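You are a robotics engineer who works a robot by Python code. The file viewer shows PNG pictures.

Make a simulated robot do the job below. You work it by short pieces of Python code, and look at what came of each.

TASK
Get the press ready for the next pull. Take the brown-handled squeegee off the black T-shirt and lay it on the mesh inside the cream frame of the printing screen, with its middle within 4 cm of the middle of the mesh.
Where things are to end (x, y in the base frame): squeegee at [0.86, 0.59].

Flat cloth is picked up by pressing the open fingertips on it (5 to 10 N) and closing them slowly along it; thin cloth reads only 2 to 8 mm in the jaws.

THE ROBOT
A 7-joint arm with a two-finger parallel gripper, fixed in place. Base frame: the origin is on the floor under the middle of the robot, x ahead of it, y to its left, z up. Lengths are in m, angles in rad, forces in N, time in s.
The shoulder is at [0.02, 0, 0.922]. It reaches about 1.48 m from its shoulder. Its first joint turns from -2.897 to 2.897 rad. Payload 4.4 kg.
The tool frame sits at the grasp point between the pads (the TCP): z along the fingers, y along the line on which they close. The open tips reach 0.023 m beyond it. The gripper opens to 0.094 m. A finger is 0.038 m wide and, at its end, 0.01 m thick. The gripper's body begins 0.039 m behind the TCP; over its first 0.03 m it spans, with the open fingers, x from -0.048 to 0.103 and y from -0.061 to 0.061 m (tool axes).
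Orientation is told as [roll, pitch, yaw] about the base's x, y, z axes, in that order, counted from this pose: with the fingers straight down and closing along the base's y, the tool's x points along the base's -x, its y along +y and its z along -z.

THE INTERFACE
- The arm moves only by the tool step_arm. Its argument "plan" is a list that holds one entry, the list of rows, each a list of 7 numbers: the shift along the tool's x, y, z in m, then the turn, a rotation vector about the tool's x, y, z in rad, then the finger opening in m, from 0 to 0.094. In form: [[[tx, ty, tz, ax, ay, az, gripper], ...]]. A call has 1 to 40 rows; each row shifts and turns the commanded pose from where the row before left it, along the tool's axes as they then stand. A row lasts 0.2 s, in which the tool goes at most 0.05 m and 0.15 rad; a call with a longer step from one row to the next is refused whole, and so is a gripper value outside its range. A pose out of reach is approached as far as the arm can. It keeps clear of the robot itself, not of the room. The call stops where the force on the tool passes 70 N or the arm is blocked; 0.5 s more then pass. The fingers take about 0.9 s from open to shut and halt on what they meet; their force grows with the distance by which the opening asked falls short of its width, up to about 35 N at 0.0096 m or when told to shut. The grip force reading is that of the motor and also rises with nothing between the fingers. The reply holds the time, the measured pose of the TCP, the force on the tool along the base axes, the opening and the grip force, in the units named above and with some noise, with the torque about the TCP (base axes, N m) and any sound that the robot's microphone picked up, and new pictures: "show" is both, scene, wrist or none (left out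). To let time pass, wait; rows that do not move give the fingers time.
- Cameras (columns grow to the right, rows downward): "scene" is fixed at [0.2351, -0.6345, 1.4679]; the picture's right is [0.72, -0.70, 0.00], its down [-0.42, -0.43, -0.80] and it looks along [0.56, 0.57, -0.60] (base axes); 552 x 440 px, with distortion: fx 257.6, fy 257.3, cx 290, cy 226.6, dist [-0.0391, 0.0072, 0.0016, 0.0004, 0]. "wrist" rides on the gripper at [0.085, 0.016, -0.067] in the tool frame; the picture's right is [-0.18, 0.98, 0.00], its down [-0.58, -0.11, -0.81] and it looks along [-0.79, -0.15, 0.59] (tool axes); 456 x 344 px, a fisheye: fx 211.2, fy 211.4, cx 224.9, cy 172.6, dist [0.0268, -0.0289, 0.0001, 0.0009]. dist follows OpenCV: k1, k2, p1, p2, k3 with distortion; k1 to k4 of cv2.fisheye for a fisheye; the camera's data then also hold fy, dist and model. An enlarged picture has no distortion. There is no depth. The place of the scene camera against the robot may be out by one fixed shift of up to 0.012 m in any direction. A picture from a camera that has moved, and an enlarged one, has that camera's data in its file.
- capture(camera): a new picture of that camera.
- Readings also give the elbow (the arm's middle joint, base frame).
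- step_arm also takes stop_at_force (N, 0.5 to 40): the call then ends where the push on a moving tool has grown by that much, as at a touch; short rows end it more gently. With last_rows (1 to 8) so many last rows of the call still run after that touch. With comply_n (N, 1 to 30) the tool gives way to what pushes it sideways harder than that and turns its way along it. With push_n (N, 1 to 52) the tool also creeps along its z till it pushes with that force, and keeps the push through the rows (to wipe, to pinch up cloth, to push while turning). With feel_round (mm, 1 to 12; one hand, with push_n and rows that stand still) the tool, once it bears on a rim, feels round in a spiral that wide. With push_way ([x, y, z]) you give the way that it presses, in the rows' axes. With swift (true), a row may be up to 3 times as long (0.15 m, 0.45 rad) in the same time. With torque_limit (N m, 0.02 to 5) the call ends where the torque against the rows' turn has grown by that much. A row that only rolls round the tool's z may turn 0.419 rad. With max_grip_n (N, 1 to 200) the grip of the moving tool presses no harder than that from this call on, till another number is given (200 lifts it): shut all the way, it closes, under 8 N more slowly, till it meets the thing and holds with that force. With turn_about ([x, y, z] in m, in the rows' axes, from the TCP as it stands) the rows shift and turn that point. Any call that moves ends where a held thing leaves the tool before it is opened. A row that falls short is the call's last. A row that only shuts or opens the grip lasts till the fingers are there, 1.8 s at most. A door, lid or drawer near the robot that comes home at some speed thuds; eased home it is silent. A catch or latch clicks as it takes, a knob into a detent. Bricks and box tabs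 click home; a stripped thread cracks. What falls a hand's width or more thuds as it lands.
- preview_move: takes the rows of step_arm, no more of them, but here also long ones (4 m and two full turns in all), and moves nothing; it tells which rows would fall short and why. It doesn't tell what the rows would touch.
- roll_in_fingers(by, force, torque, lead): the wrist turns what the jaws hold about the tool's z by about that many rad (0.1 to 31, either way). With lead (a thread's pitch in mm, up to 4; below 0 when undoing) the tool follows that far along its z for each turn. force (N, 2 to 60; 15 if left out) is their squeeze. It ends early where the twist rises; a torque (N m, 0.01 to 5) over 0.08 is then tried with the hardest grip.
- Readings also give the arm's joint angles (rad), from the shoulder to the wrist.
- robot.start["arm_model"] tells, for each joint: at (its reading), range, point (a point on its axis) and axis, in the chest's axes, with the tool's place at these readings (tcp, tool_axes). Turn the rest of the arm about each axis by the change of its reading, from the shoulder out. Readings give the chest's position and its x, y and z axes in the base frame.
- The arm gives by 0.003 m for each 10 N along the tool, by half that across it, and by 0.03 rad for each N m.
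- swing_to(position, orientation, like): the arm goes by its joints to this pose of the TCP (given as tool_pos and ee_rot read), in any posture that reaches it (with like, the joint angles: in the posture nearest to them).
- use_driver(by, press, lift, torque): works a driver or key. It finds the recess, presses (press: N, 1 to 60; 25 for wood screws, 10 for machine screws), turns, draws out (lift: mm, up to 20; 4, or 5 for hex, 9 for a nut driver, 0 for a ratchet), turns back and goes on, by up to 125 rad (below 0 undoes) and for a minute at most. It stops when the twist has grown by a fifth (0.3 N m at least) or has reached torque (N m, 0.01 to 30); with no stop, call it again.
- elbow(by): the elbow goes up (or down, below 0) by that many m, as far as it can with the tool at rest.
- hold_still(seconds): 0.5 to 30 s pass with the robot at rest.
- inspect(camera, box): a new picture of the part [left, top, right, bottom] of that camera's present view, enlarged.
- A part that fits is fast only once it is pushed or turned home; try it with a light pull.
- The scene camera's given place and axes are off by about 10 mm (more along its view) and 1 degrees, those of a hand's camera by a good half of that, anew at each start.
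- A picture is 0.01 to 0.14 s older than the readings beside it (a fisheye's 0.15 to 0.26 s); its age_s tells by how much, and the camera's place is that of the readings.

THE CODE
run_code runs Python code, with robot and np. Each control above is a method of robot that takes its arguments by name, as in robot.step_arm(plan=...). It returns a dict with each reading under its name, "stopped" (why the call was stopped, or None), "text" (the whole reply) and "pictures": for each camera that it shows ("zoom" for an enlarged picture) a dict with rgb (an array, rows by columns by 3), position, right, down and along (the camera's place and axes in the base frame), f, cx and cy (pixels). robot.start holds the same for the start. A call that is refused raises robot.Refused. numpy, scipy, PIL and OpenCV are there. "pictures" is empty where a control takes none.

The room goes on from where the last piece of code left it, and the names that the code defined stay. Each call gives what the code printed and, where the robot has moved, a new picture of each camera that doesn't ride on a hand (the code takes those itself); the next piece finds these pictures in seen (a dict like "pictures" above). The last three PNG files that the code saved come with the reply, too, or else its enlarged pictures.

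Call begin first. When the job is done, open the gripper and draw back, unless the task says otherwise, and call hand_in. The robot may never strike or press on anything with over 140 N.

Request:
begin()

```text
The code runs in /workdir/runs/start0.
time: 0.0
tool_pos: [0.2976, 0.8357, 0.9943]
ee_rot: [-0.001, 0.0, 0.0]
force: [0.0, 0.0, -1.0]
wrist_torque: [0.0, -0.01, 0.0]
finger_gap: 0.0938
gripper_force: 0.1
joint angles: [-1.251, 0.349, 0.241, 1.599, 0.0, 0.951, 1.251]
elbow: [0.1303, 0.3285, 1.4903]
chest position: [0.0005, -0.0004, 0.9231]
chest axes: [[1.0, 0.0, 0.0], [0.0, 1.0, 0.0], [0.0, 0.0, 1.0]]
at 0 s; pictures: scene
```

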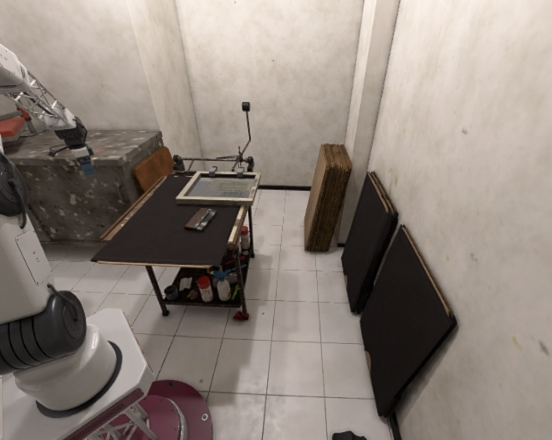

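```python
from PIL import Image
print(robot.start.keys())
print(robot.start['arm_model'])
for k,v in robot.start['pictures'].items():
    print(k,{a:b for a,b in v.items() if a!='rgb'})
r=robot.inspect(camera='scene',box=[140,140,280,270])
print(r['text'])
z=r['pictures']['zoom']; print({a:b for a,b in z.items() if a!='rgb'}, z['rgb'].shape)
Image.fromarray(z['rgb']).save('z1.png')
r=robot.capture(camera='wrist')
w=r['pictures']['wrist']; print({a:b for a,b in w.items() if a!='rgb'})
Image.fromarray(w['rgb']).resize((912,688)).save('w.png')
```

```text
dict_keys(['stopped', 'text', 'time', 'tool_pos', 'ee_rot', 'force', 'wrist_torque', 'finger_gap', 'gripper_force', 'joint angles', 'elbow', 'chest position', 'chest axes', 'pictures', 'arm_model'])
{'at': [-1.25088, 0.34872, 0.24173, 1.59959, 0.0, 0.95173, 1.25088], 'range': [[-2.86234, 2.86234], [-1.46608, 2.05949], [-0.45379, 1.65806], [0.03491, 2.56563], [-2.86234, 2.86234], [-2.00713, 2.00713], [-3.00197, 3.00197]], 'point': [[0.02, 0.0, -0.2219], [0.02, 0.0, 0.0], [0.0563, 0.1096, 0.3177], [0.1283, 0.3269, 0.5712], [0.1884, 0.5082, 0.4952], [0.297, 0.8362, 0.2489], [0.297, 0.8362, 0.1789]], 'axis': [[0.0, 0.0, -1.0], [-0.9493, 0.3145, 0.0], [-0.9493, 0.3145, 0.0], [-0.9493, 0.3145, 0.0], [0.2561, 0.773, -0.5803], [-0.9493, 0.3145, 0.0], [0.0, -0.0001, -1.0]], 'slides': [False, False, False, False, False, False, False], 'tcp': [0.297, 0.8362, 0.0719], 'tool_axes': [[-1.0, 0.0, 0.0], [0.0, 1.0, -0.0001], [0.0, -0.0001, -1.0]]}
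scene {'position': array([ 0.2351, -0.6345,  1.4679]), 'right': array([ 0.7187, -0.6953,  0.    ]), 'down': array([-0.418 , -0.4321, -0.7991]), 'along': array([ 0.5556,  0.5744, -0.6012]), 'f': 257.6, 'cx': 290.0, 'cy': 226.6, 'fy': 257.3, 'dist': array([-0.0391,  0.0072,  0.0016,  0.0004,  0.    ]), 'model': 'radial', 'age_s': 0.025}
wrist {'position': array([0.2127, 0.8518, 1.0611]), 'right': array([ 0.1845,  0.9828, -0.0012]), 'down': array([ 0.5818, -0.1082,  0.8061]), 'along': array([ 0.7921, -0.1495, -0.5918]), 'f': 211.2, 'cx': 224.9, 'cy': 172.6, 'fy': 211.4, 'dist': array([ 0.0268, -0.0289,  0.0001,  0.0009]), 'model': 'fisheye', 'age_s': 0.179}
3.34 times; it has an f, cx and cy of its own
{'position': array([ 0.2351, -0.6345,  1.4679]), 'right': array([ 0.7187, -0.6953,  0.    ]), 'down': array([-0.418 , -0.4321, -0.7991]), 'along': array([ 0.5556,  0.5744, -0.6012]), 'f': 861.5, 'cx': 548.3, 'cy': 295.9, 'age_s': 0.025} (443, 552, 3)
{'position': array([0.2127, 0.8518, 1.0611]), 'right': array([ 0.1845,  0.9828, -0.0012]), 'down': array([ 0.5818, -0.1082,  0.8061]), 'along': array([ 0.7921, -0.1495, -0.5918]), 'f': 211.2, 'cx': 224.9, 'cy': 172.6, 'fy': 211.4, 'dist': array([ 0.0268, -0.0289,  0.0001,  0.0009]), 'model': 'fisheye', 'age_s': 0.179}
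at 0 s; pictures: z1.png, w.png
```

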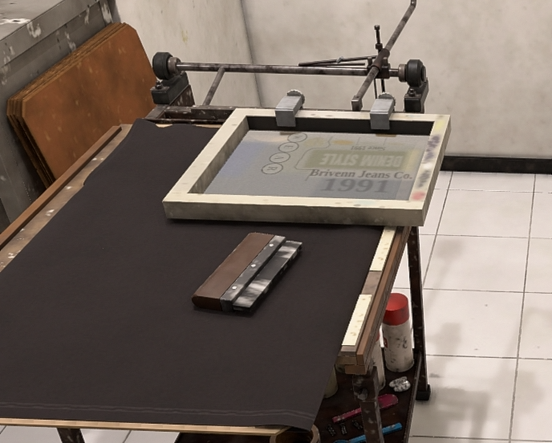

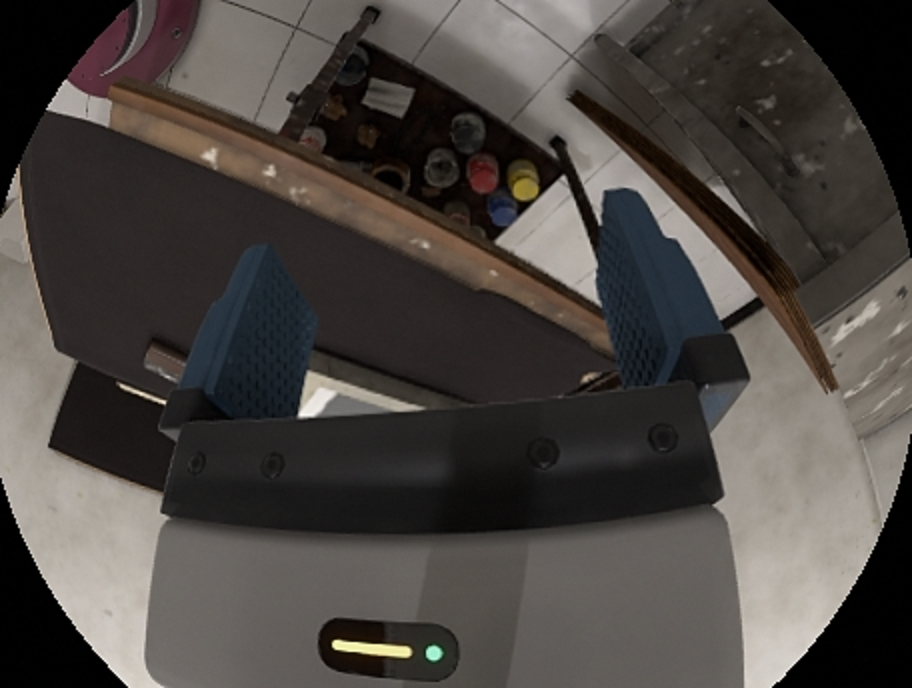

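```python
import cv2
from scipy.spatial.transform import Rotation as Rot
def meta(p): return {a:b for a,b in p.items() if a!='rgb'}
def ray(p,u,v):
    if p.get('model')=='fisheye':
        K=np.array([[p['f'],0,p['cx']],[0,p['fy'],p['cy']],[0,0,1]])
        x,y=cv2.fisheye.undistortPoints(np.array([[[u,v]]],float),K,np.array(p['dist'],float))[0,0]
    elif p.get('model')=='radial':
        K=np.array([[p['f'],0,p['cx']],[0,p['fy'],p['cy']],[0,0,1]])
        x,y=cv2.undistortPoints(np.array([[[u,v]]],float),K,np.array(p['dist'],float))[0,0]
    else:
        x=(u-p['cx'])/p['f']; y=(v-p['cy'])/p.get('fy',p['f'])
    d=np.array(p['along'])+x*np.array(p['right'])+y*np.array(p['down'])
    return np.array(p['position']),d/np.linalg.norm(d)
def onz(p,u,v,z):
    o,d=ray(p,u,v); return o+d*(z-o[2])/d[2]
def tri(*rs):
    A=np.zeros((3,3));b=np.zeros(3)
    for o,d in rs:
        M=np.eye(3)-np.outer(d,d);A+=M;b+=M@o
    x=np.linalg.solve(A,b)
    return x,[float(np.linalg.norm((np.eye(3)-np.outer(d,d))@(x-o))) for o,d in rs]
z1=z
zs=robot.inspect(camera='scene',box=[170,195,230,243])['pictures']['zoom']
zf=robot.inspect(camera='scene',box=[168,150,268,220])['pictures']['zoom']
Image.fromarray(zs['rgb']).resize((zs['rgb'].shape[1]*2,zs['rgb'].shape[0]*2),Image.LANCZOS).save('zs.png')
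Image.fromarray(zf['rgb']).resize((zf['rgb'].shape[1]*2,zf['rgb'].shape[0]*2),Image.LANCZOS).save('zf.png')
print(meta(zs),meta(zf))
for uv in [(192,297),(251,233),(302,243),(249,310),(163,201),(236,108),(449,115),(424,209),(131,122),(310,430)]:
    print(uv,onz(z1,*uv,0.77).round(3))
```

```text
{'position': array([ 0.2351, -0.6345,  1.4679]), 'right': array([ 0.7187, -0.6953,  0.    ]), 'down': array([-0.418 , -0.4321, -0.7991]), 'along': array([ 0.5556,  0.5744, -0.6012]), 'f': 2329.0, 'cx': 1095.8, 'cy': 291.5, 'age_s': 0.025} {'position': array([ 0.2351, -0.6345,  1.4679]), 'right': array([ 0.7187, -0.6953,  0.    ]), 'down': array([-0.418 , -0.4321, -0.7991]), 'along': array([ 0.5556,  0.5744, -0.6012]), 'f': 1398.6, 'cx': 671.1, 'cy': 450.6, 'age_s': 0.025}
(192, 297) [0.534 0.364 0.77 ]
(251, 233) [0.67  0.453 0.77 ]
(302, 243) [0.71  0.376 0.77 ]
(249, 310) [0.575 0.285 0.77 ]
(163, 201) [0.616 0.634 0.77 ]
(236, 108) [0.867 0.871 0.77 ]
(449, 115) [1.138 0.566 0.77 ]
(424, 209) [0.897 0.328 0.77 ]
(131, 122) [0.698 0.95  0.77 ]
(310, 430) [0.516 0.038 0.77 ]
at 0 s; pictures: zs.png, zf.png
```

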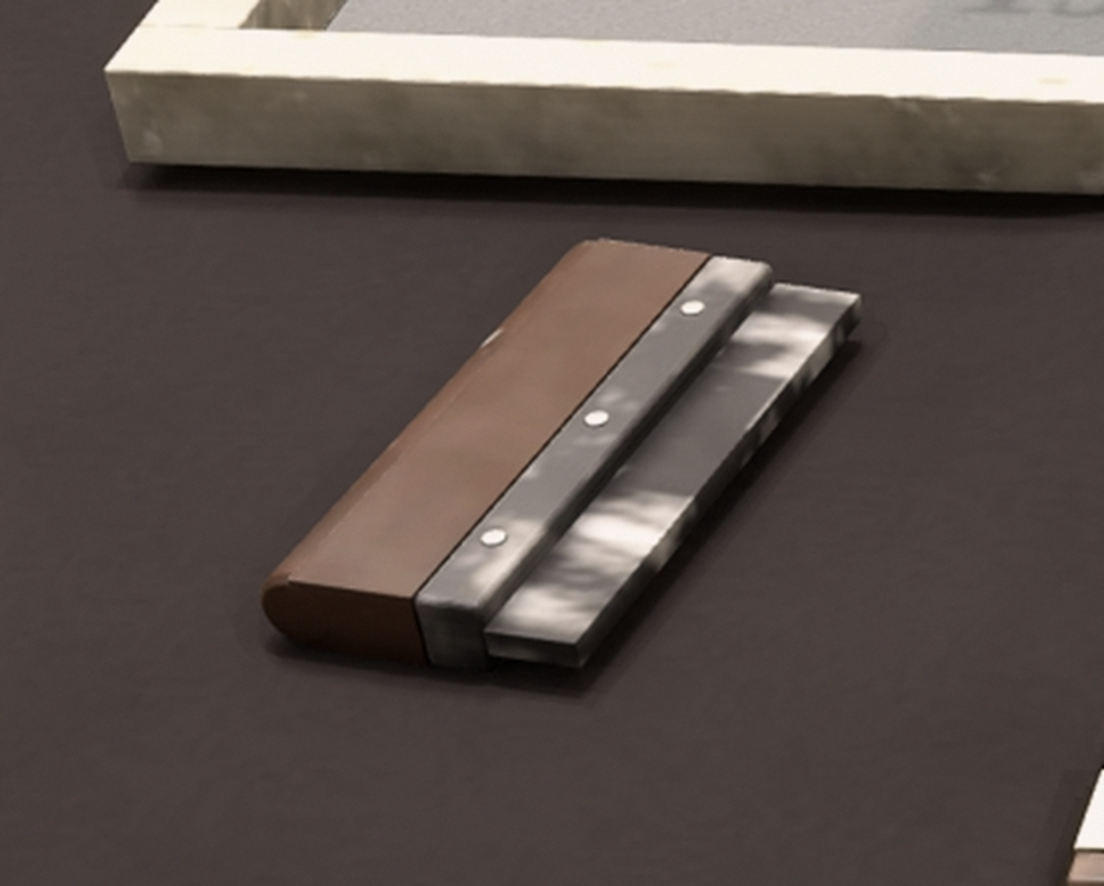

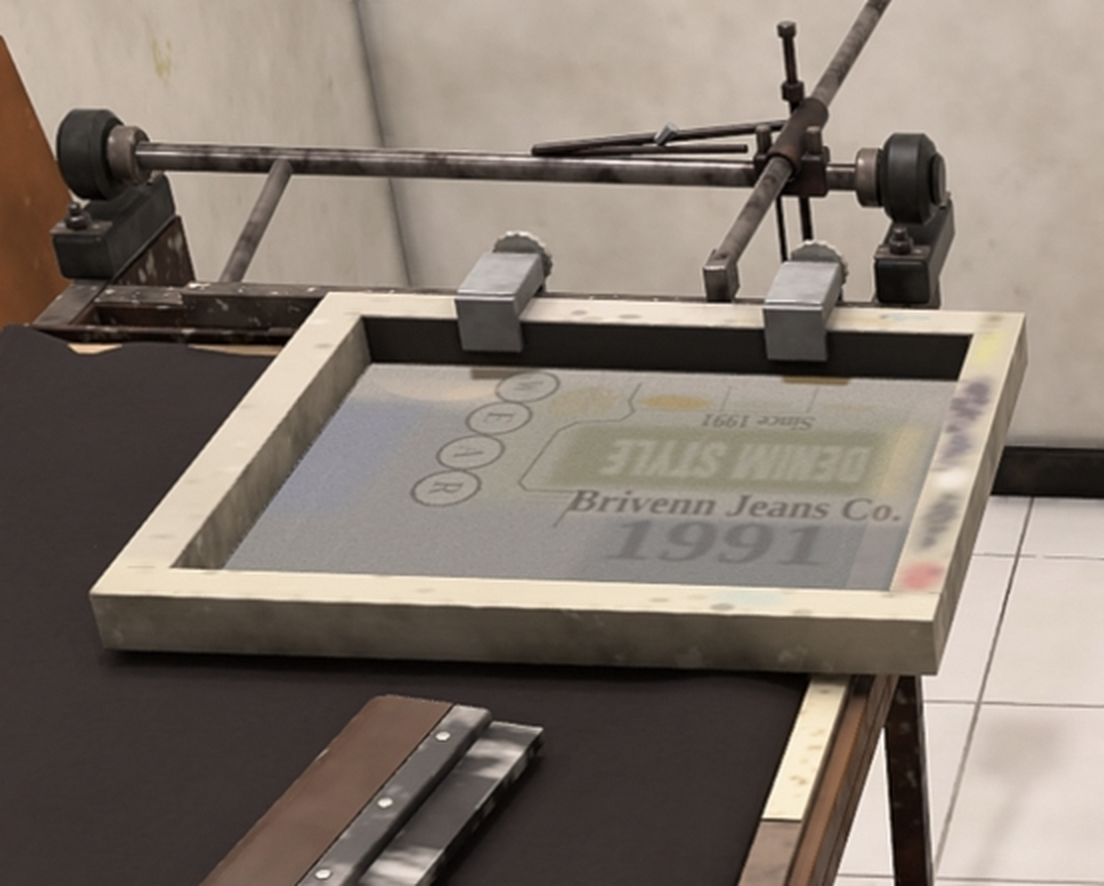

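```python
R0=np.diag([-1.,1,-1])
def Rof(e): return Rot.from_euler('xyz',e).as_matrix()@R0
state={'p':np.array(robot.start['tool_pos'],float),'R':Rof(robot.start['ee_rot']),'g':0.094}
def rows_to(p,R,g,step=0.04,astep=0.12,p0=None,R_0=None):
    p0=state['p'] if p0 is None else p0; Ra=state['R'] if R_0 is None else R_0
    p=np.array(p,float)
    rv=Rot.from_matrix(Ra.T@R).as_rotvec()
    n=int(max(1,np.ceil(np.linalg.norm(p-p0)/step),np.ceil(np.linalg.norm(rv)/astep)))
    rows=[];Rc=Ra.copy()
    for i in range(n):
        t=Rc.T@((p-p0)/n)
        rows.append([*map(float,t),*map(float,rv/n),float(g)])
        Rc=Rc@Rot.from_rotvec(rv/n).as_matrix()
    return rows
def sync(r):
    state['p']=np.array(r['tool_pos'],float); state['R']=Rof(r['ee_rot'])
def brief(r):
    print({k:(np.round(r[k],4).tolist() if k!='stopped' else r[k]) for k in ['stopped','time','tool_pos','ee_rot','force','wrist_torque','finger_gap','gripper_force']})
def go(p,e,g=None,step=0.04,astep=0.12,**kw):
    g=state['g'] if g is None else g
    R=Rof(e) if np.ndim(e)==1 else e
    rows=rows_to(p,R,g,step,astep)
    r=robot.step_arm(plan=[rows],**kw)
    state['g']=g; sync(r); brief(r)
    return r
def save(p,name,s=2):
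    im=Image.fromarray(p['rgb']); im.resize((int(im.width*s),int(im.height*s)),Image.LANCZOS).save(name)
yaw=np.radians(33)
print(robot.preview_move(plan=[rows_to([0.62,0.37,0.95],Rof([0,0,yaw]),0.094)])['text'])
r=go([0.62,0.37,0.95],[0,0,yaw])
print(r['text'])
w1=robot.capture(camera='wrist')['pictures']['wrist']; save(w1,'w.png')
```

```text
every row is in reach
{'stopped': None, 'time': 3.5, 'tool_pos': [0.6213, 0.3702, 0.9538], 'ee_rot': [0.008, -0.003, 0.575], 'force': [-0.8, 0.7, 0.2], 'wrist_torque': [-0.02, 0.0, 0.0], 'finger_gap': 0.0938, 'gripper_force': 0.1}
time: 3.5
tool_pos: [0.6213, 0.3702, 0.9538]
ee_rot: [0.008, -0.003, 0.575]
force: [-0.8, 0.7, 0.2]
wrist_torque: [-0.02, 0.0, 0.0]
finger_gap: 0.0938
gripper_force: 0.1
joint angles: [-0.55, 0.105, 0.36, 1.895, 0.01, 0.78, -0.031]
elbow: [0.218, 0.1227, 1.5385]
joints allow a turn about the tool's z of: [2.967, -2.967]
chest position: [0.0005, -0.0004, 0.9231]
chest axes: [[1.0, 0.0, 0.0], [0.0, 1.0, 0.0], [0.0, 0.0, 1.0]]
at 4 s; pictures: scene, w.png
```

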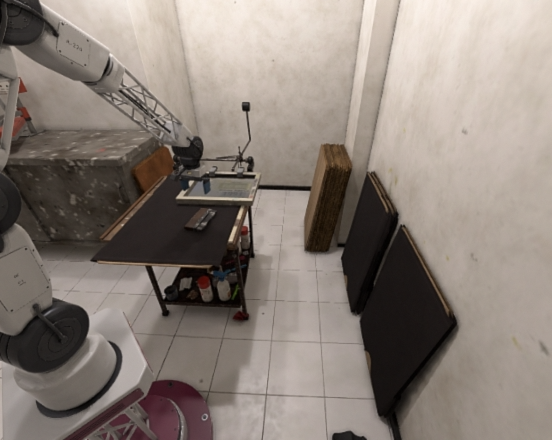

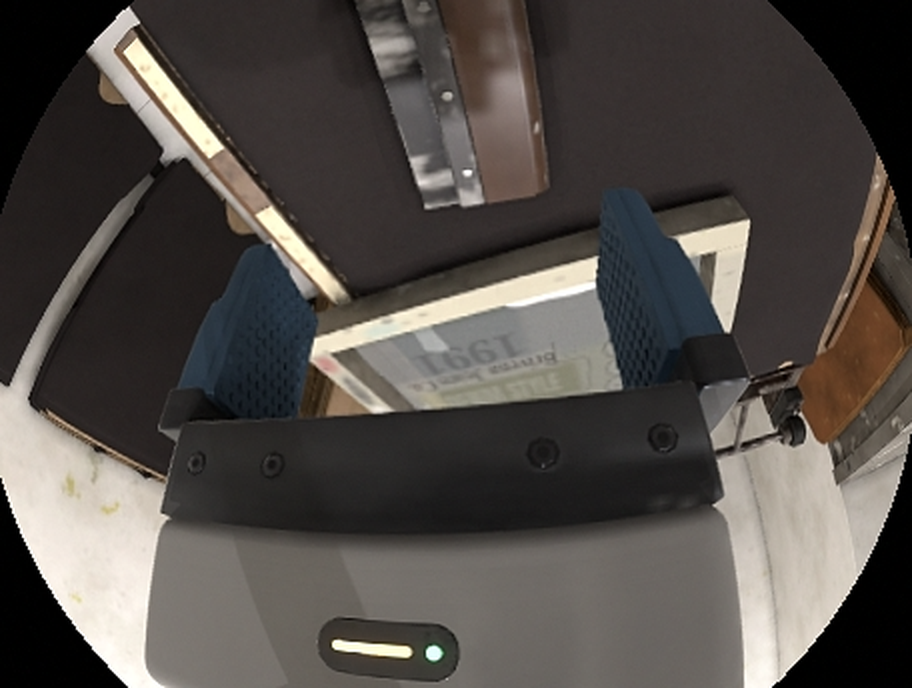

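```python
ax=np.array([np.cos(yaw),np.sin(yaw),0]); ay=np.array([-np.sin(yaw),np.cos(yaw),0])
c=np.array([0.62,0.37,0])
views={}
def look(name):
    robot.hold_still(seconds=0.5)
    r=robot.capture(camera='wrist'); p=r['pictures']['wrist']; views[name]=p
    save(p,name+'.png'); print(name,np.round(p['position'],4), r.get('tool_pos'), r.get('ee_rot'))
    return p
go(c-0.07*ax+[0,0,0.88],[0,0,yaw]); look('a')
go(c-0.07*ax+0.08*ay+[0,0,0.88],[0,0,yaw]); look('b')
go(c-0.07*ax-0.08*ay+[0,0,0.88],[0,0,yaw]); look('c')
```

```text
{'stopped': None, 'time': 4.6, 'tool_pos': [0.5571, 0.331, 0.878], 'ee_rot': [-0.005, 0.003, 0.574], 'force': [-0.1, 0.5, -1.4], 'wrist_torque': [0.0, 0.03, 0.04], 'finger_gap': 0.0938, 'gripper_force': 0.0}
a [0.4787 0.2978 0.9449] None None
{'stopped': None, 'time': 6.0, 'tool_pos': [0.5193, 0.3991, 0.88], 'ee_rot': [-0.006, -0.004, 0.58], 'force': [-0.5, -0.7, -0.2], 'wrist_torque': [-0.03, 0.01, 0.01], 'finger_gap': 0.0938, 'gripper_force': 0.0}
b [0.4404 0.3662 0.9459] None None
{'stopped': None, 'time': 7.7, 'tool_pos': [0.6047, 0.2676, 0.8763], 'ee_rot': [0.003, 0.003, 0.577], 'force': [0.2, -0.2, 1.0], 'wrist_torque': [0.02, -0.01, 0.02], 'finger_gap': 0.0938, 'gripper_force': 0.0}
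c [0.5249 0.2353 0.9431] None None
at 8 s; pictures: scene, a.png, b.png, c.png
```

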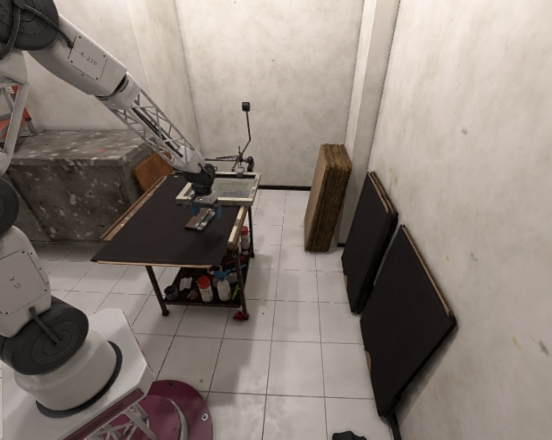

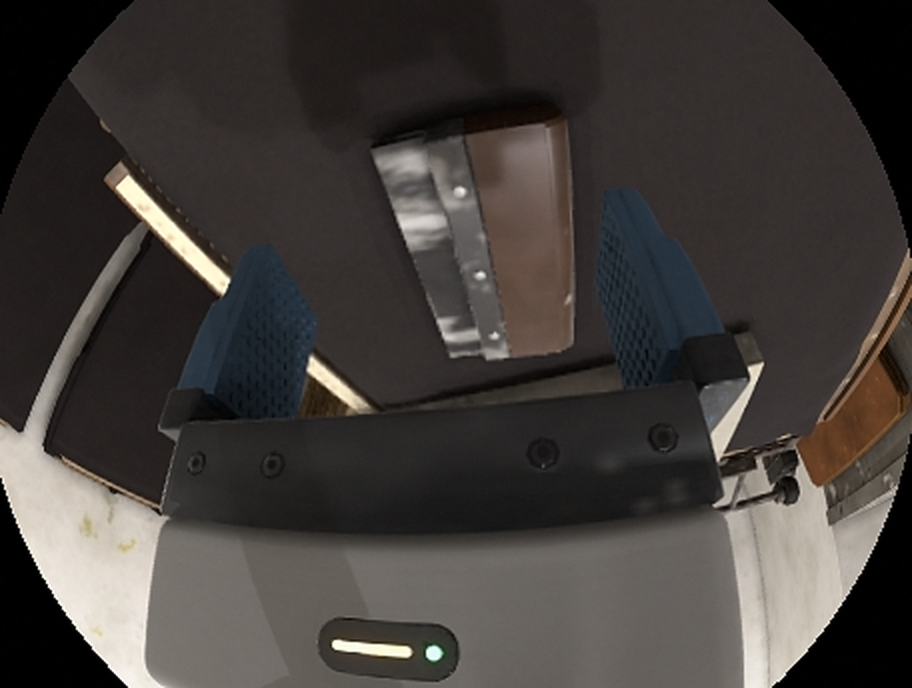

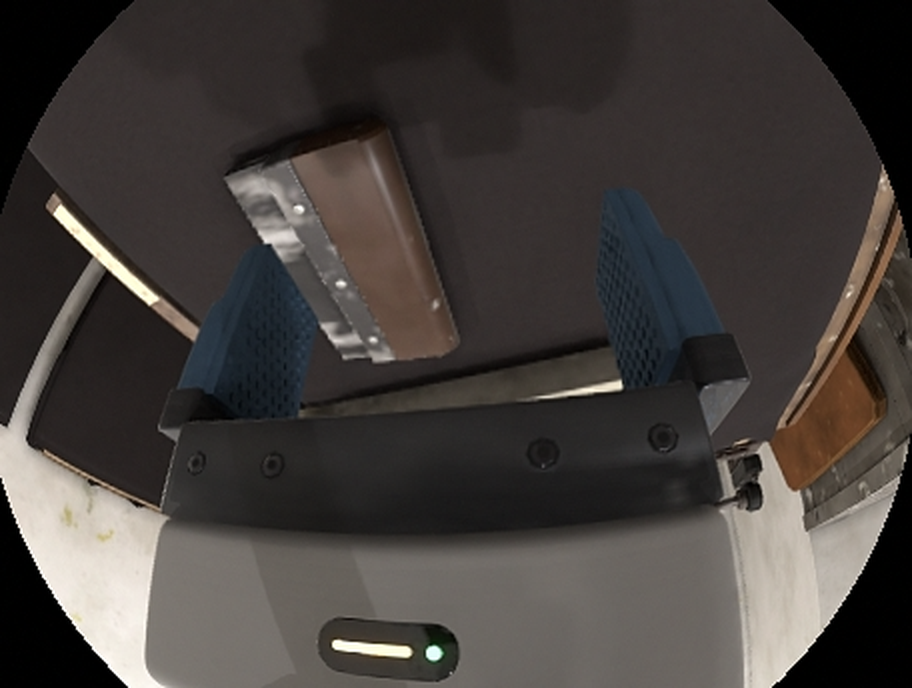

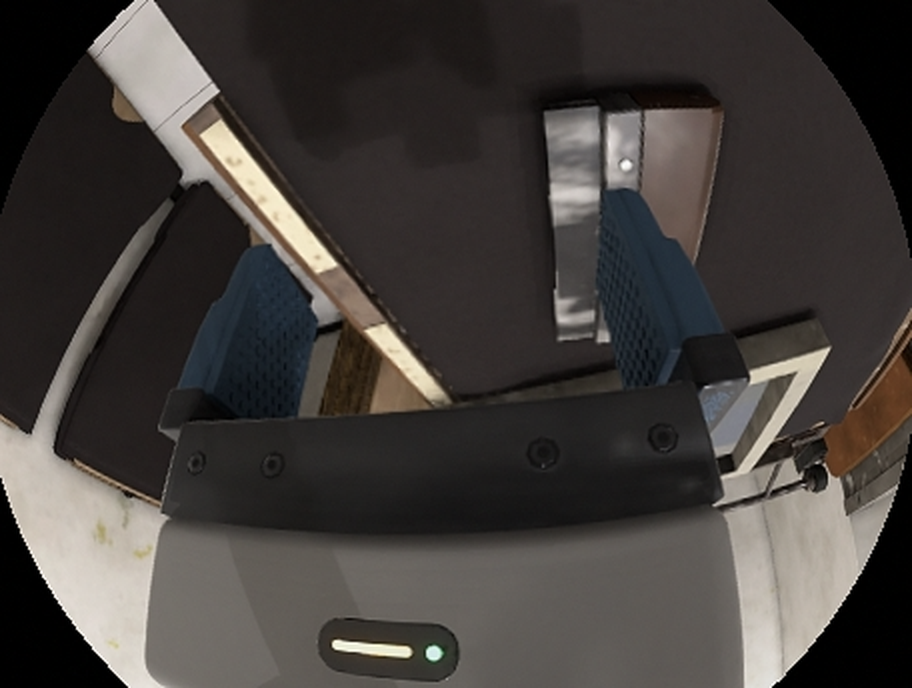

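```python
views['w1']=w1; views['zs']=zs; views['zf']=zf
def R2(n,u,v,s=2): return ray(views[n],(u+0.5)/s-0.5,(v+0.5)/s-0.5)
def T(**kw):
    x,e=tri(*[R2(n,*uv) for n,uv in kw.items()]); return x,np.round(e,4)
pts={}
pts['r1']=T(a=(460,191),b=(299,209),c=(626,164),w1=(424,7))
pts['r2']=T(a=(480,275),b=(341,284),w1=(447,96))
pts['r3']=T(a=(494,336),b=(373,340),w1=(467,173))
pts['bn']=T(a=(372,149),b=(225,177),c=(544,111))
pts['bf']=T(a=(450,357),b=(343,359),c=(558,340),w1=(426,208))
for k,v in pts.items(): print(k,v[0].round(4),v[1], round(v[0]@ax,4), round(v[0]@ay,4))
for k,uv in dict(r1=(493,538),r2=(596,418),r3=(692,308),bn=(578,643),bf=(860,294)).items():
    o,d=R2('zs',*uv); x=pts[k][0]; print(k,(o+d*(x[2]-o[2])/d[2]).round(4))
def proj(p,X):
    X=np.asarray(X,float); D=X-np.array(p['position'])
    x=D@p['right'];y=D@p['down'];zz=D@p['along']
    if p.get('model')=='fisheye':
        rr=np.hypot(x,y); th=np.arctan2(rr,zz); k=p['dist']
        td=th*(1+k[0]*th**2+k[1]*th**4+k[2]*th**6+k[3]*th**8)
        return p['cx']+p['f']*td*x/rr, p['cy']+p['fy']*td*y/rr
    return p['cx']+p['f']*x/zz, p['cy']+p.get('fy',p['f'])*y/zz
def ortho(p,c,z,a1,a2,half=0.11,res=0.00025,grid=0.01):
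    n=int(2*half/res); s=(np.arange(n)-n/2)*res
    X=np.array([c[0],c[1],z])+(-s[:,None,None])*a1+(-s[None,:,None])*a2
    u,v=proj(p,X)
    im=cv2.remap(p['rgb'],u.astype(np.float32),v.astype(np.float32),cv2.INTER_CUBIC)
    im=np.ascontiguousarray((255*(im/255.)**0.7).astype(np.uint8))
    for k in range(-int(half/grid),int(half/grid)+1):
        for j in range(-int(half/grid),int(half/grid)+1):
            cv2.circle(im,(int(n/2+k*grid/res),int(n/2+j*grid/res)),1 if (k or j) else 4,(0,255,0),-1)
    return im
zt=pts['r2'][0][2]
Image.fromarray(ortho(views['a'],c,zt-0.008,ax,ay)).save('oa.png')
Image.fromarray(ortho(views['b'],c,zt-0.008,ax,ay)).save('ob.png')
```

```text
r1 [0.577  0.3409 0.7784] [0.0012 0.0009 0.0021 0.0036] 0.6696 -0.0283
r2 [0.6258 0.3729 0.7749] [0.0022 0.0008 0.0026] 0.728 -0.0281
r3 [0.6709 0.4047 0.776 ] [0.0019 0.0004 0.0021] 0.7831 -0.026
bn [0.5733 0.2982 0.7713] [0.0003 0.0009 0.0007] 0.6432 -0.0621
bf [0.7088 0.3903 0.7719] [0.0008 0.0004 0.0022 0.0029] 0.8071 -0.0587
r1 [0.5808 0.3326 0.7784]
r2 [0.6273 0.3672 0.7749]
r3 [0.6709 0.3946 0.776 ]
bn [0.5783 0.2882 0.7713]
bf [0.7097 0.3752 0.7719]
at 8 s; pictures: oa.png, ob.png
```

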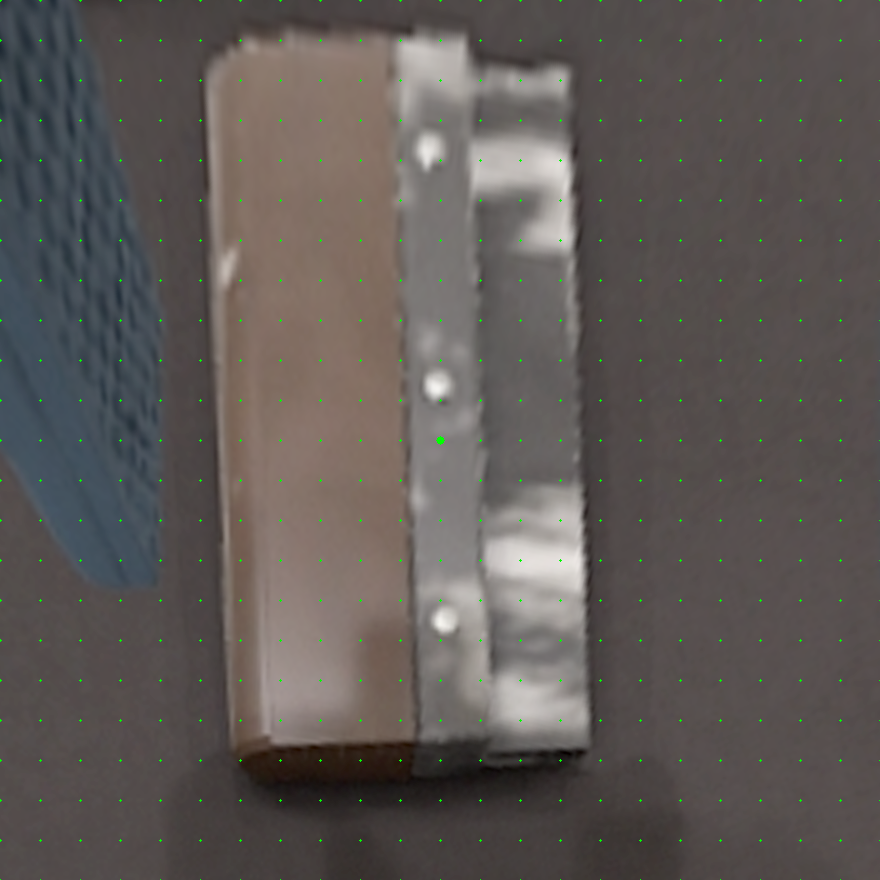

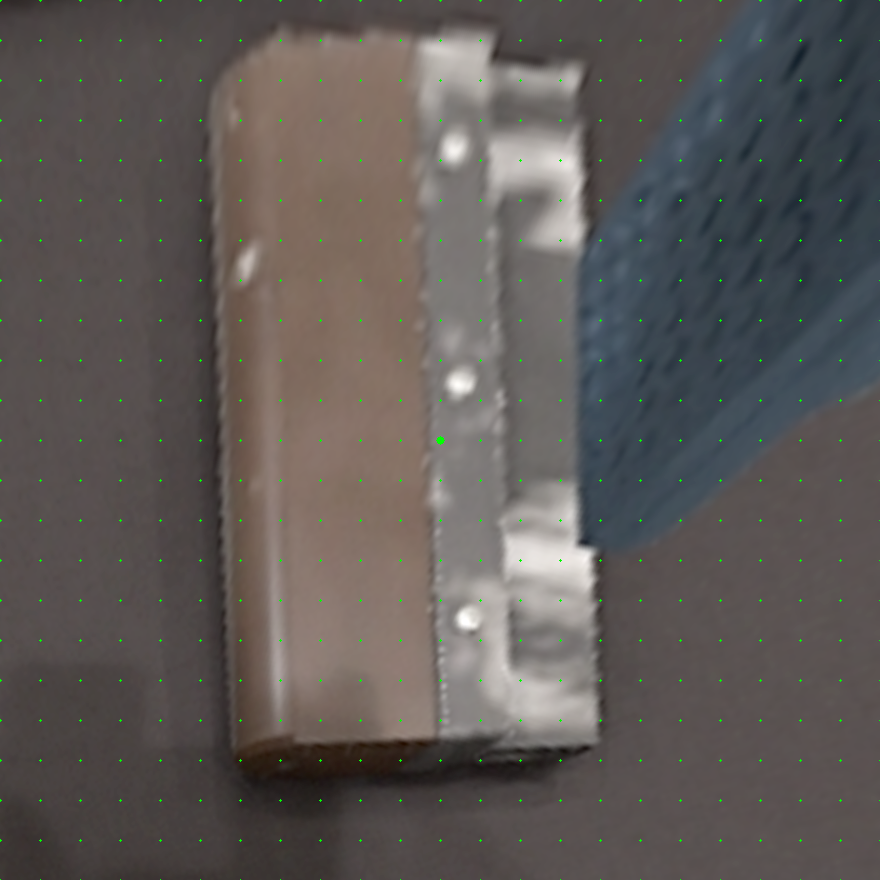

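```python
def settle(t=0.5):
    r=robot.hold_still(seconds=t); sync(r); brief(r); return r
def look(name):
    r=settle()
    p=robot.capture(camera='wrist')['pictures']['wrist']; views[name]=p; p['tp']=state['p'].copy(); p['tR']=state['R'].copy()
    save(p,name+'.png'); return p
yaw=np.radians(34.7)
ax=np.array([np.cos(yaw),np.sin(yaw),0]); ay=np.array([-np.sin(yaw),np.cos(yaw),0])
sq=np.array([0.6250,0.3728,0])+0.0098*ay
print(sq)
settle()
go(sq+[0,0,0.88],[0,0,yaw]); look('d')
go(sq+[0,0,0.815],[0,0,yaw],step=0.02); look('e')
zz=robot.inspect(camera='wrist',box=[90,40,350,236])['pictures']['zoom']; save(zz,'ez.png',2); print(meta(zz))
```

```text
[0.61942106 0.38085701 0.        ]
{'stopped': None, 'time': 8.7, 'tool_pos': [0.6048, 0.2678, 0.876], 'ee_rot': [0.001, 0.003, 0.577], 'force': [-0.3, 0.2, -1.3], 'wrist_torque': [0.0, -0.01, -0.01], 'finger_gap': 0.0938, 'gripper_force': 0.0}
{'stopped': None, 'time': 9.8, 'tool_pos': [0.6172, 0.379, 0.8812], 'ee_rot': [-0.001, 0.004, 0.599], 'force': [0.3, -1.0, -1.1], 'wrist_torque': [-0.01, -0.01, 0.01], 'finger_gap': 0.0938, 'gripper_force': 0.0}
{'stopped': None, 'time': 10.3, 'tool_pos': [0.6173, 0.3789, 0.8812], 'ee_rot': [-0.001, 0.004, 0.599], 'force': [0.8, -0.4, 0.0], 'wrist_torque': [-0.01, 0.02, -0.02], 'finger_gap': 0.0938, 'gripper_force': 0.1}
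{'stopped': None, 'time': 11.6, 'tool_pos': [0.6215, 0.3813, 0.8141], 'ee_rot': [-0.002, -0.004, 0.608], 'force': [-0.2, -0.6, 1.2], 'wrist_torque': [-0.02, 0.03, 0.0], 'finger_gap': 0.0938, 'gripper_force': 0.0}
{'stopped': None, 'time': 12.1, 'tool_pos': [0.6211, 0.3814, 0.8139], 'ee_rot': [-0.002, -0.004, 0.608], 'force': [0.7, -0.1, -1.7], 'wrist_torque': [-0.01, -0.03, 0.0], 'finger_gap': 0.0938, 'gripper_force': 0.1}
{'position': array([0.5419, 0.3464, 0.882 ]), 'right': array([-4.096e-01,  9.123e-01, -2.000e-04]), 'down': array([0.5357, 0.2407, 0.8094]), 'along': array([ 0.7384,  0.3315, -0.5873]), 'f': 271.2, 'cx': 239.9, 'cy': 297.0, 'age_s': 0.166}
at 12 s; pictures: scene, d.png, e.png, ez.png
```

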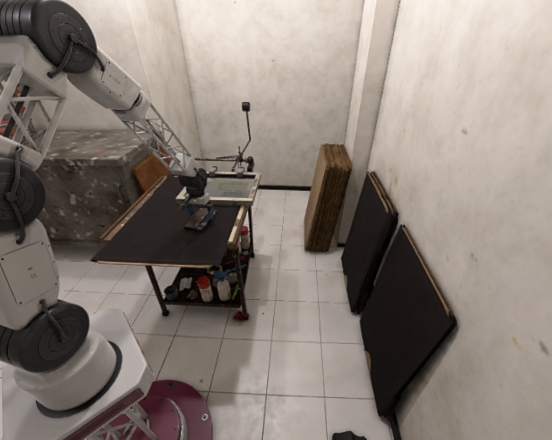

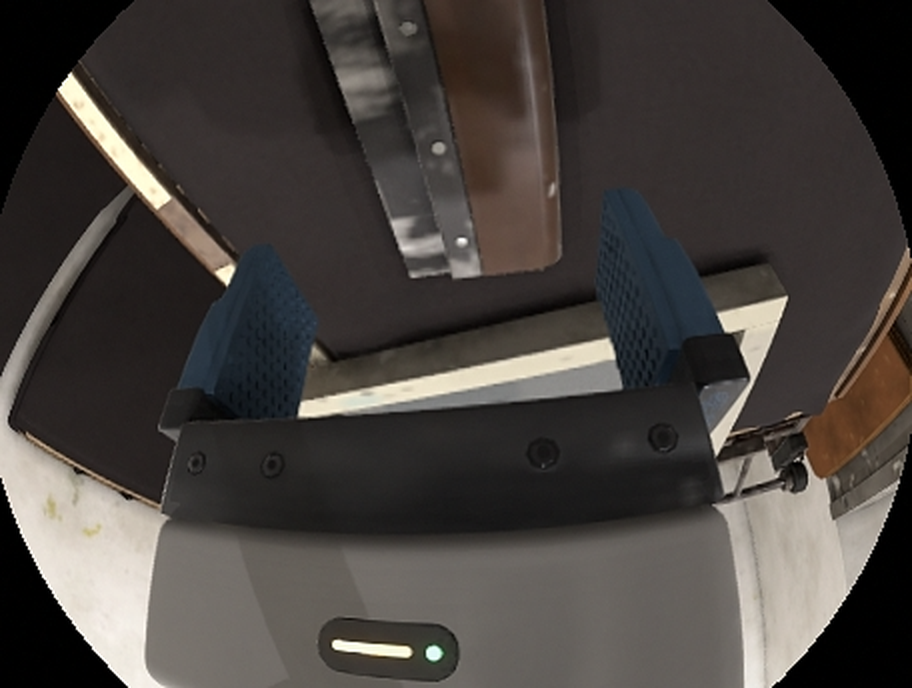

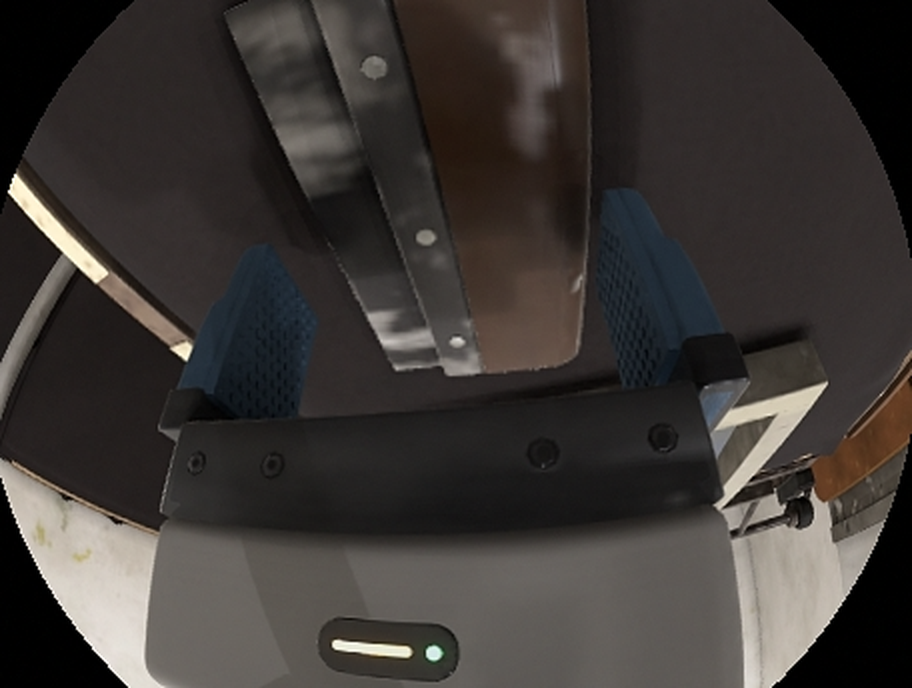

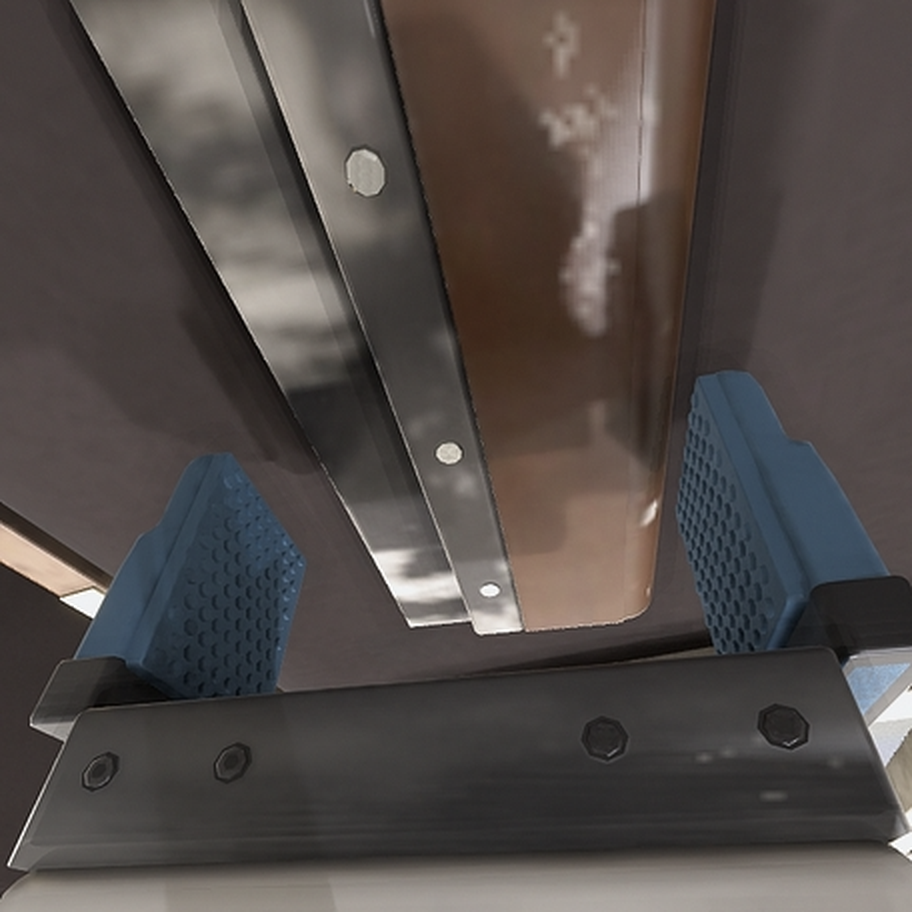

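```python
views['ez']=zz
def P(n,u,v,z):
    o,d=R2(n,u,v); return o+d*(z-o[2])/d[2]
def tl(X): return (state['R'].T@(X-state['p'])).round(4)
pts['r1']=T(a=(460,191),b=(299,209),c=(626,164),d=(407,28),e=(374,67))
pts['r2']=T(a=(480,275),b=(341,284),d=(438,148),e=(426,237))
pts['r3']=T(a=(494,336),b=(373,340),d=(461,242),e=(457,342))
for k in ['r1','r2','r3']: print(k,pts[k][0].round(4),pts[k][1],tl(pts[k][0]))
zt=state['p'][2]-0.023
print('left tip',[tl(P('ez',*uv,zt)) for uv in [(232,455),(305,560)]])
print('right tip',[tl(P('ez',*uv,zt)) for uv in [(696,378),(677,505)]])
print('blade',[tl(P('ez',*uv,0.771)) for uv in [(71,0),(200,240),(320,462),(411,627)]])
print('handle',[tl(P('ez',*uv,0.767)) for uv in [(716,0),(691,250),(668,460),(652,600)]])
print('rivets',[tl(P('ez',*uv,0.7765)) for uv in [(365,172),(449,453),(490,590)]])
```

```text
r1 [0.5759 0.3417 0.7788] [0.0003 0.0007 0.0011 0.0002 0.0007] [ 0.0599 -0.0067  0.0348]
r2 [0.6216 0.3734 0.7789] [0.0007 0.0003 0.0002 0.0007] [ 0.0043 -0.0068  0.035 ]
r3 [0.6655 0.4043 0.7803] [0.0008 0.0002 0.0001 0.0008] [-0.0494 -0.0065  0.0338]
left tip [array([ 0.0207, -0.0489,  0.023 ]), array([-0.0146, -0.0491,  0.0232])]
right tip [array([0.0212, 0.045 , 0.0228]), array([-0.0119,  0.0449,  0.023 ])]
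blade [array([ 0.0834, -0.0416,  0.0426]), array([ 0.0531, -0.0417,  0.0428]), array([ 0.0004, -0.0419,  0.043 ]), array([-0.081 , -0.0414,  0.0433])]
handle [array([0.0662, 0.0475, 0.0465]), array([0.0329, 0.048 , 0.0467]), array([-0.0193,  0.0483,  0.0469]), array([-0.0855,  0.0484,  0.0471])]
rivets [array([ 0.0586, -0.0072,  0.0372]), array([ 0.0014, -0.0069,  0.0374]), array([-0.0559, -0.0067,  0.0376])]
at 12 s; pictures: none, as the robot has not moved
```

```python
r=robot.step_arm(plan=[[[0,0.0053,0,0,0,0,0.094],[0,0,0,0,0,0,0.094]]]); brief(r)
r=robot.step_arm(plan=[[[0,0,0.004,0,0,0,0.094]]*3],stop_at_force=4); brief(r)
look('f')
zz=robot.inspect(camera='wrist',box=[90,40,350,236])['pictures']['zoom']; save(zz,'fz.png',2); views['fz']=zz
```

```text
{'stopped': None, 'time': 12.6, 'tool_pos': [0.6171, 0.3855, 0.8142], 'ee_rot': [-0.002, -0.004, 0.608], 'force': [0.0, 0.0, 0.5], 'wrist_torque': [0.0, 0.02, -0.01], 'finger_gap': 0.0938, 'gripper_force': 0.0}
{'stopped': None, 'time': 13.6, 'tool_pos': [0.6177, 0.3849, 0.8039], 'ee_rot': [-0.002, -0.004, 0.608], 'force': [-0.1, -0.1, -0.4], 'wrist_torque': [0.02, 0.01, 0.02], 'finger_gap': 0.0938, 'gripper_force': 0.0}
{'stopped': None, 'time': 14.1, 'tool_pos': [0.6176, 0.3848, 0.804], 'ee_rot': [-0.002, -0.004, 0.608], 'force': [0.2, 0.3, 0.2], 'wrist_torque': [0.0, 0.0, -0.03], 'finger_gap': 0.0938, 'gripper_force': 0.1}
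at 14 s; pictures: scene, f.png, fz.png
```

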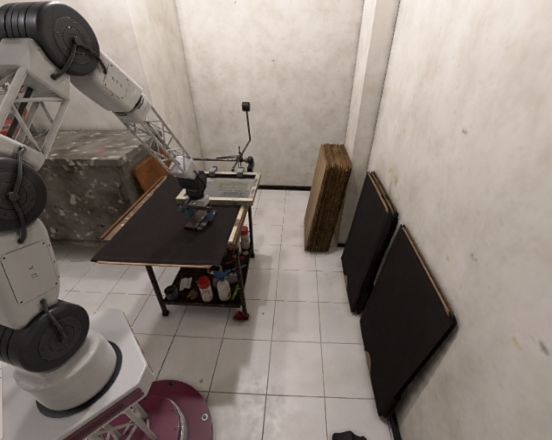

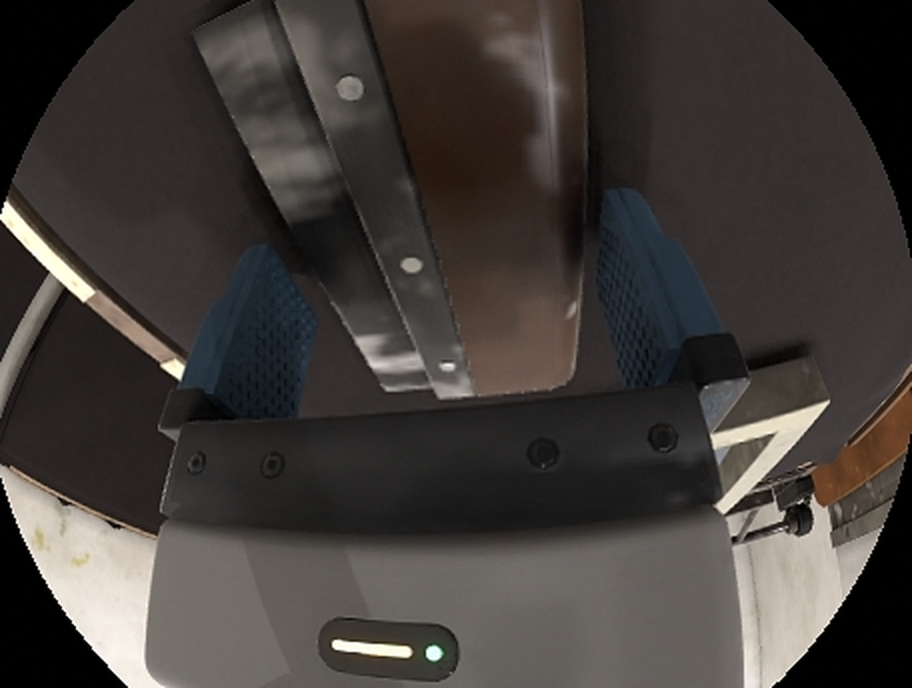

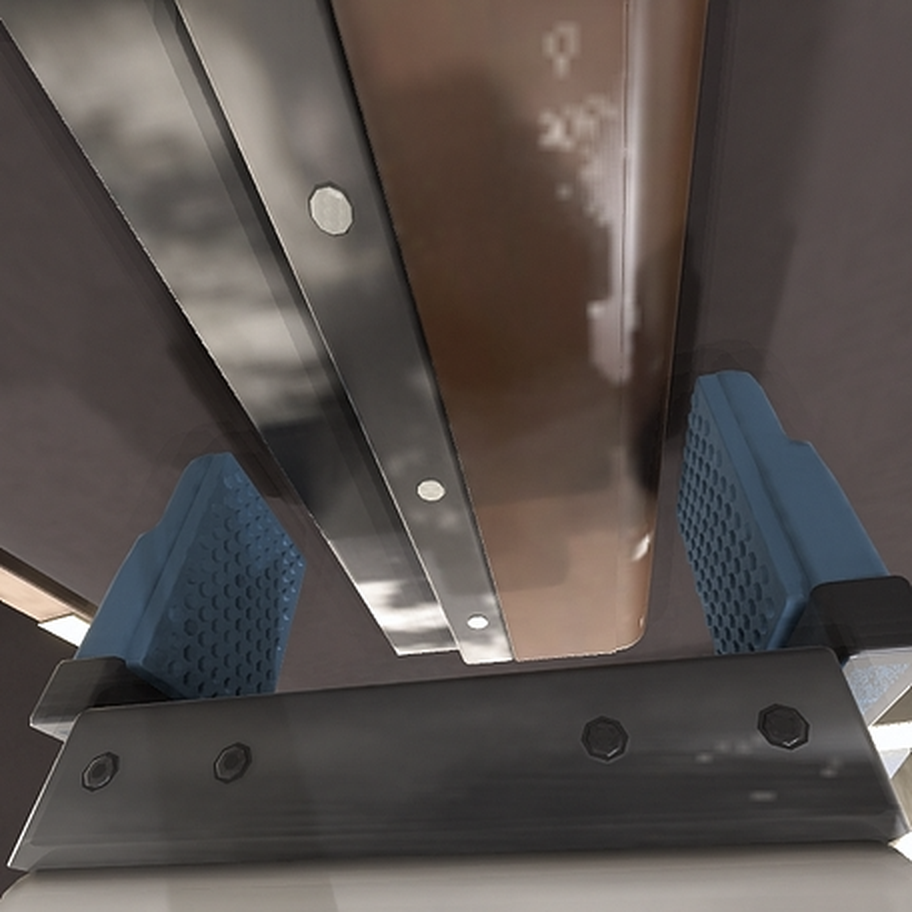

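```python
for zb,zh in [(0.771,0.767),(0.774,0.770)]:
    print('blade',[tl(P('fz',*uv,zb)) for uv in [(0,20),(160,272),(300,503),(397,654)]])
    print('handle',[tl(P('fz',*uv,zh)) for uv in [(708,0),(683,250),(661,460),(645,620)]])
print('rivets',[tl(P('fz',*uv,0.779)) for uv in [(331,209),(430,490),(478,622)]])
```

```text
blade [array([ 0.0827, -0.0463,  0.0328]), array([ 0.0522, -0.046 ,  0.0329]), array([-0.0032, -0.047 ,  0.0331]), array([-0.0813, -0.0465,  0.0334])]
handle [array([0.0672, 0.0426, 0.0366]), array([0.0373, 0.0427, 0.0368]), array([-0.0096,  0.0426,  0.037 ]), array([-0.0813,  0.0428,  0.0372])]
blade [array([ 0.0827, -0.0444,  0.0298]), array([ 0.0532, -0.0441,  0.0299]), array([-0.0006, -0.0451,  0.0301]), array([-0.0763, -0.0446,  0.0304])]
handle [array([0.0677, 0.0419, 0.0336]), array([0.0387, 0.0419, 0.0338]), array([-0.0069,  0.0419,  0.0339]), array([-0.0765,  0.042 ,  0.0342])]
rivets [array([ 0.0578, -0.0111,  0.0248]), array([ 0.0021, -0.0112,  0.025 ]), array([-0.0537, -0.0109,  0.0252])]
at 14 s; pictures: none, as the robot has not moved
```

```python
r=robot.step_arm(plan=[[[0,0,0.002,0,0,0,0.094]]*14],stop_at_force=3); brief(r); print(r['text'])
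look('g')
zs2=robot.inspect(camera='scene',box=[170,190,230,238])['pictures']['zoom']; save(zs2,'zs2.png',2)
```

```text
{'stopped': "stopped in row 12: the force on the tool changed by as much as was asked; the commanded pose now lies on the row's line, as far along as the tool got", 'time': 17.0, 'tool_pos': [0.619, 0.3859, 0.7847], 'ee_rot': [-0.002, -0.004, 0.608], 'force': [-0.9, 0.5, 1.4], 'wrist_torque': [0.04, 0.08, -0.02], 'finger_gap': 0.0938, 'gripper_force': 0.0}
time: 17.0
tool_pos: [0.619, 0.3859, 0.7847]
ee_rot: [-0.002, -0.004, 0.608]
force: [-0.9, 0.5, 1.4]
wrist_torque: [0.04, 0.08, -0.02]
finger_gap: 0.0938
gripper_force: 0.0
joint angles: [-0.571, 0.264, 0.457, 1.88, 0.002, 0.538, -0.038]
elbow: [0.3109, 0.1862, 1.4695]
joints allow a turn about the tool's z of: [2.967, -2.967]
chest position: [0.0005, -0.0004, 0.9231]
chest axes: [[1.0, 0.0, 0.0], [0.0, 1.0, 0.0], [0.0, 0.0, 1.0]]
stopped in row 12: the force on the tool changed by as much as was asked; the commanded pose now lies on the row's line, as far along as the tool got
{'stopped': None, 'time': 17.5, 'tool_pos': [0.619, 0.3859, 0.7847], 'ee_rot': [-0.002, -0.004, 0.608], 'force': [0.7, 0.2, 2.5], 'wrist_torque': [0.06, 0.01, 0.0], 'finger_gap': 0.0938, 'gripper_force': 0.1}
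at 18 s; pictures: scene, g.png, zs2.png
```

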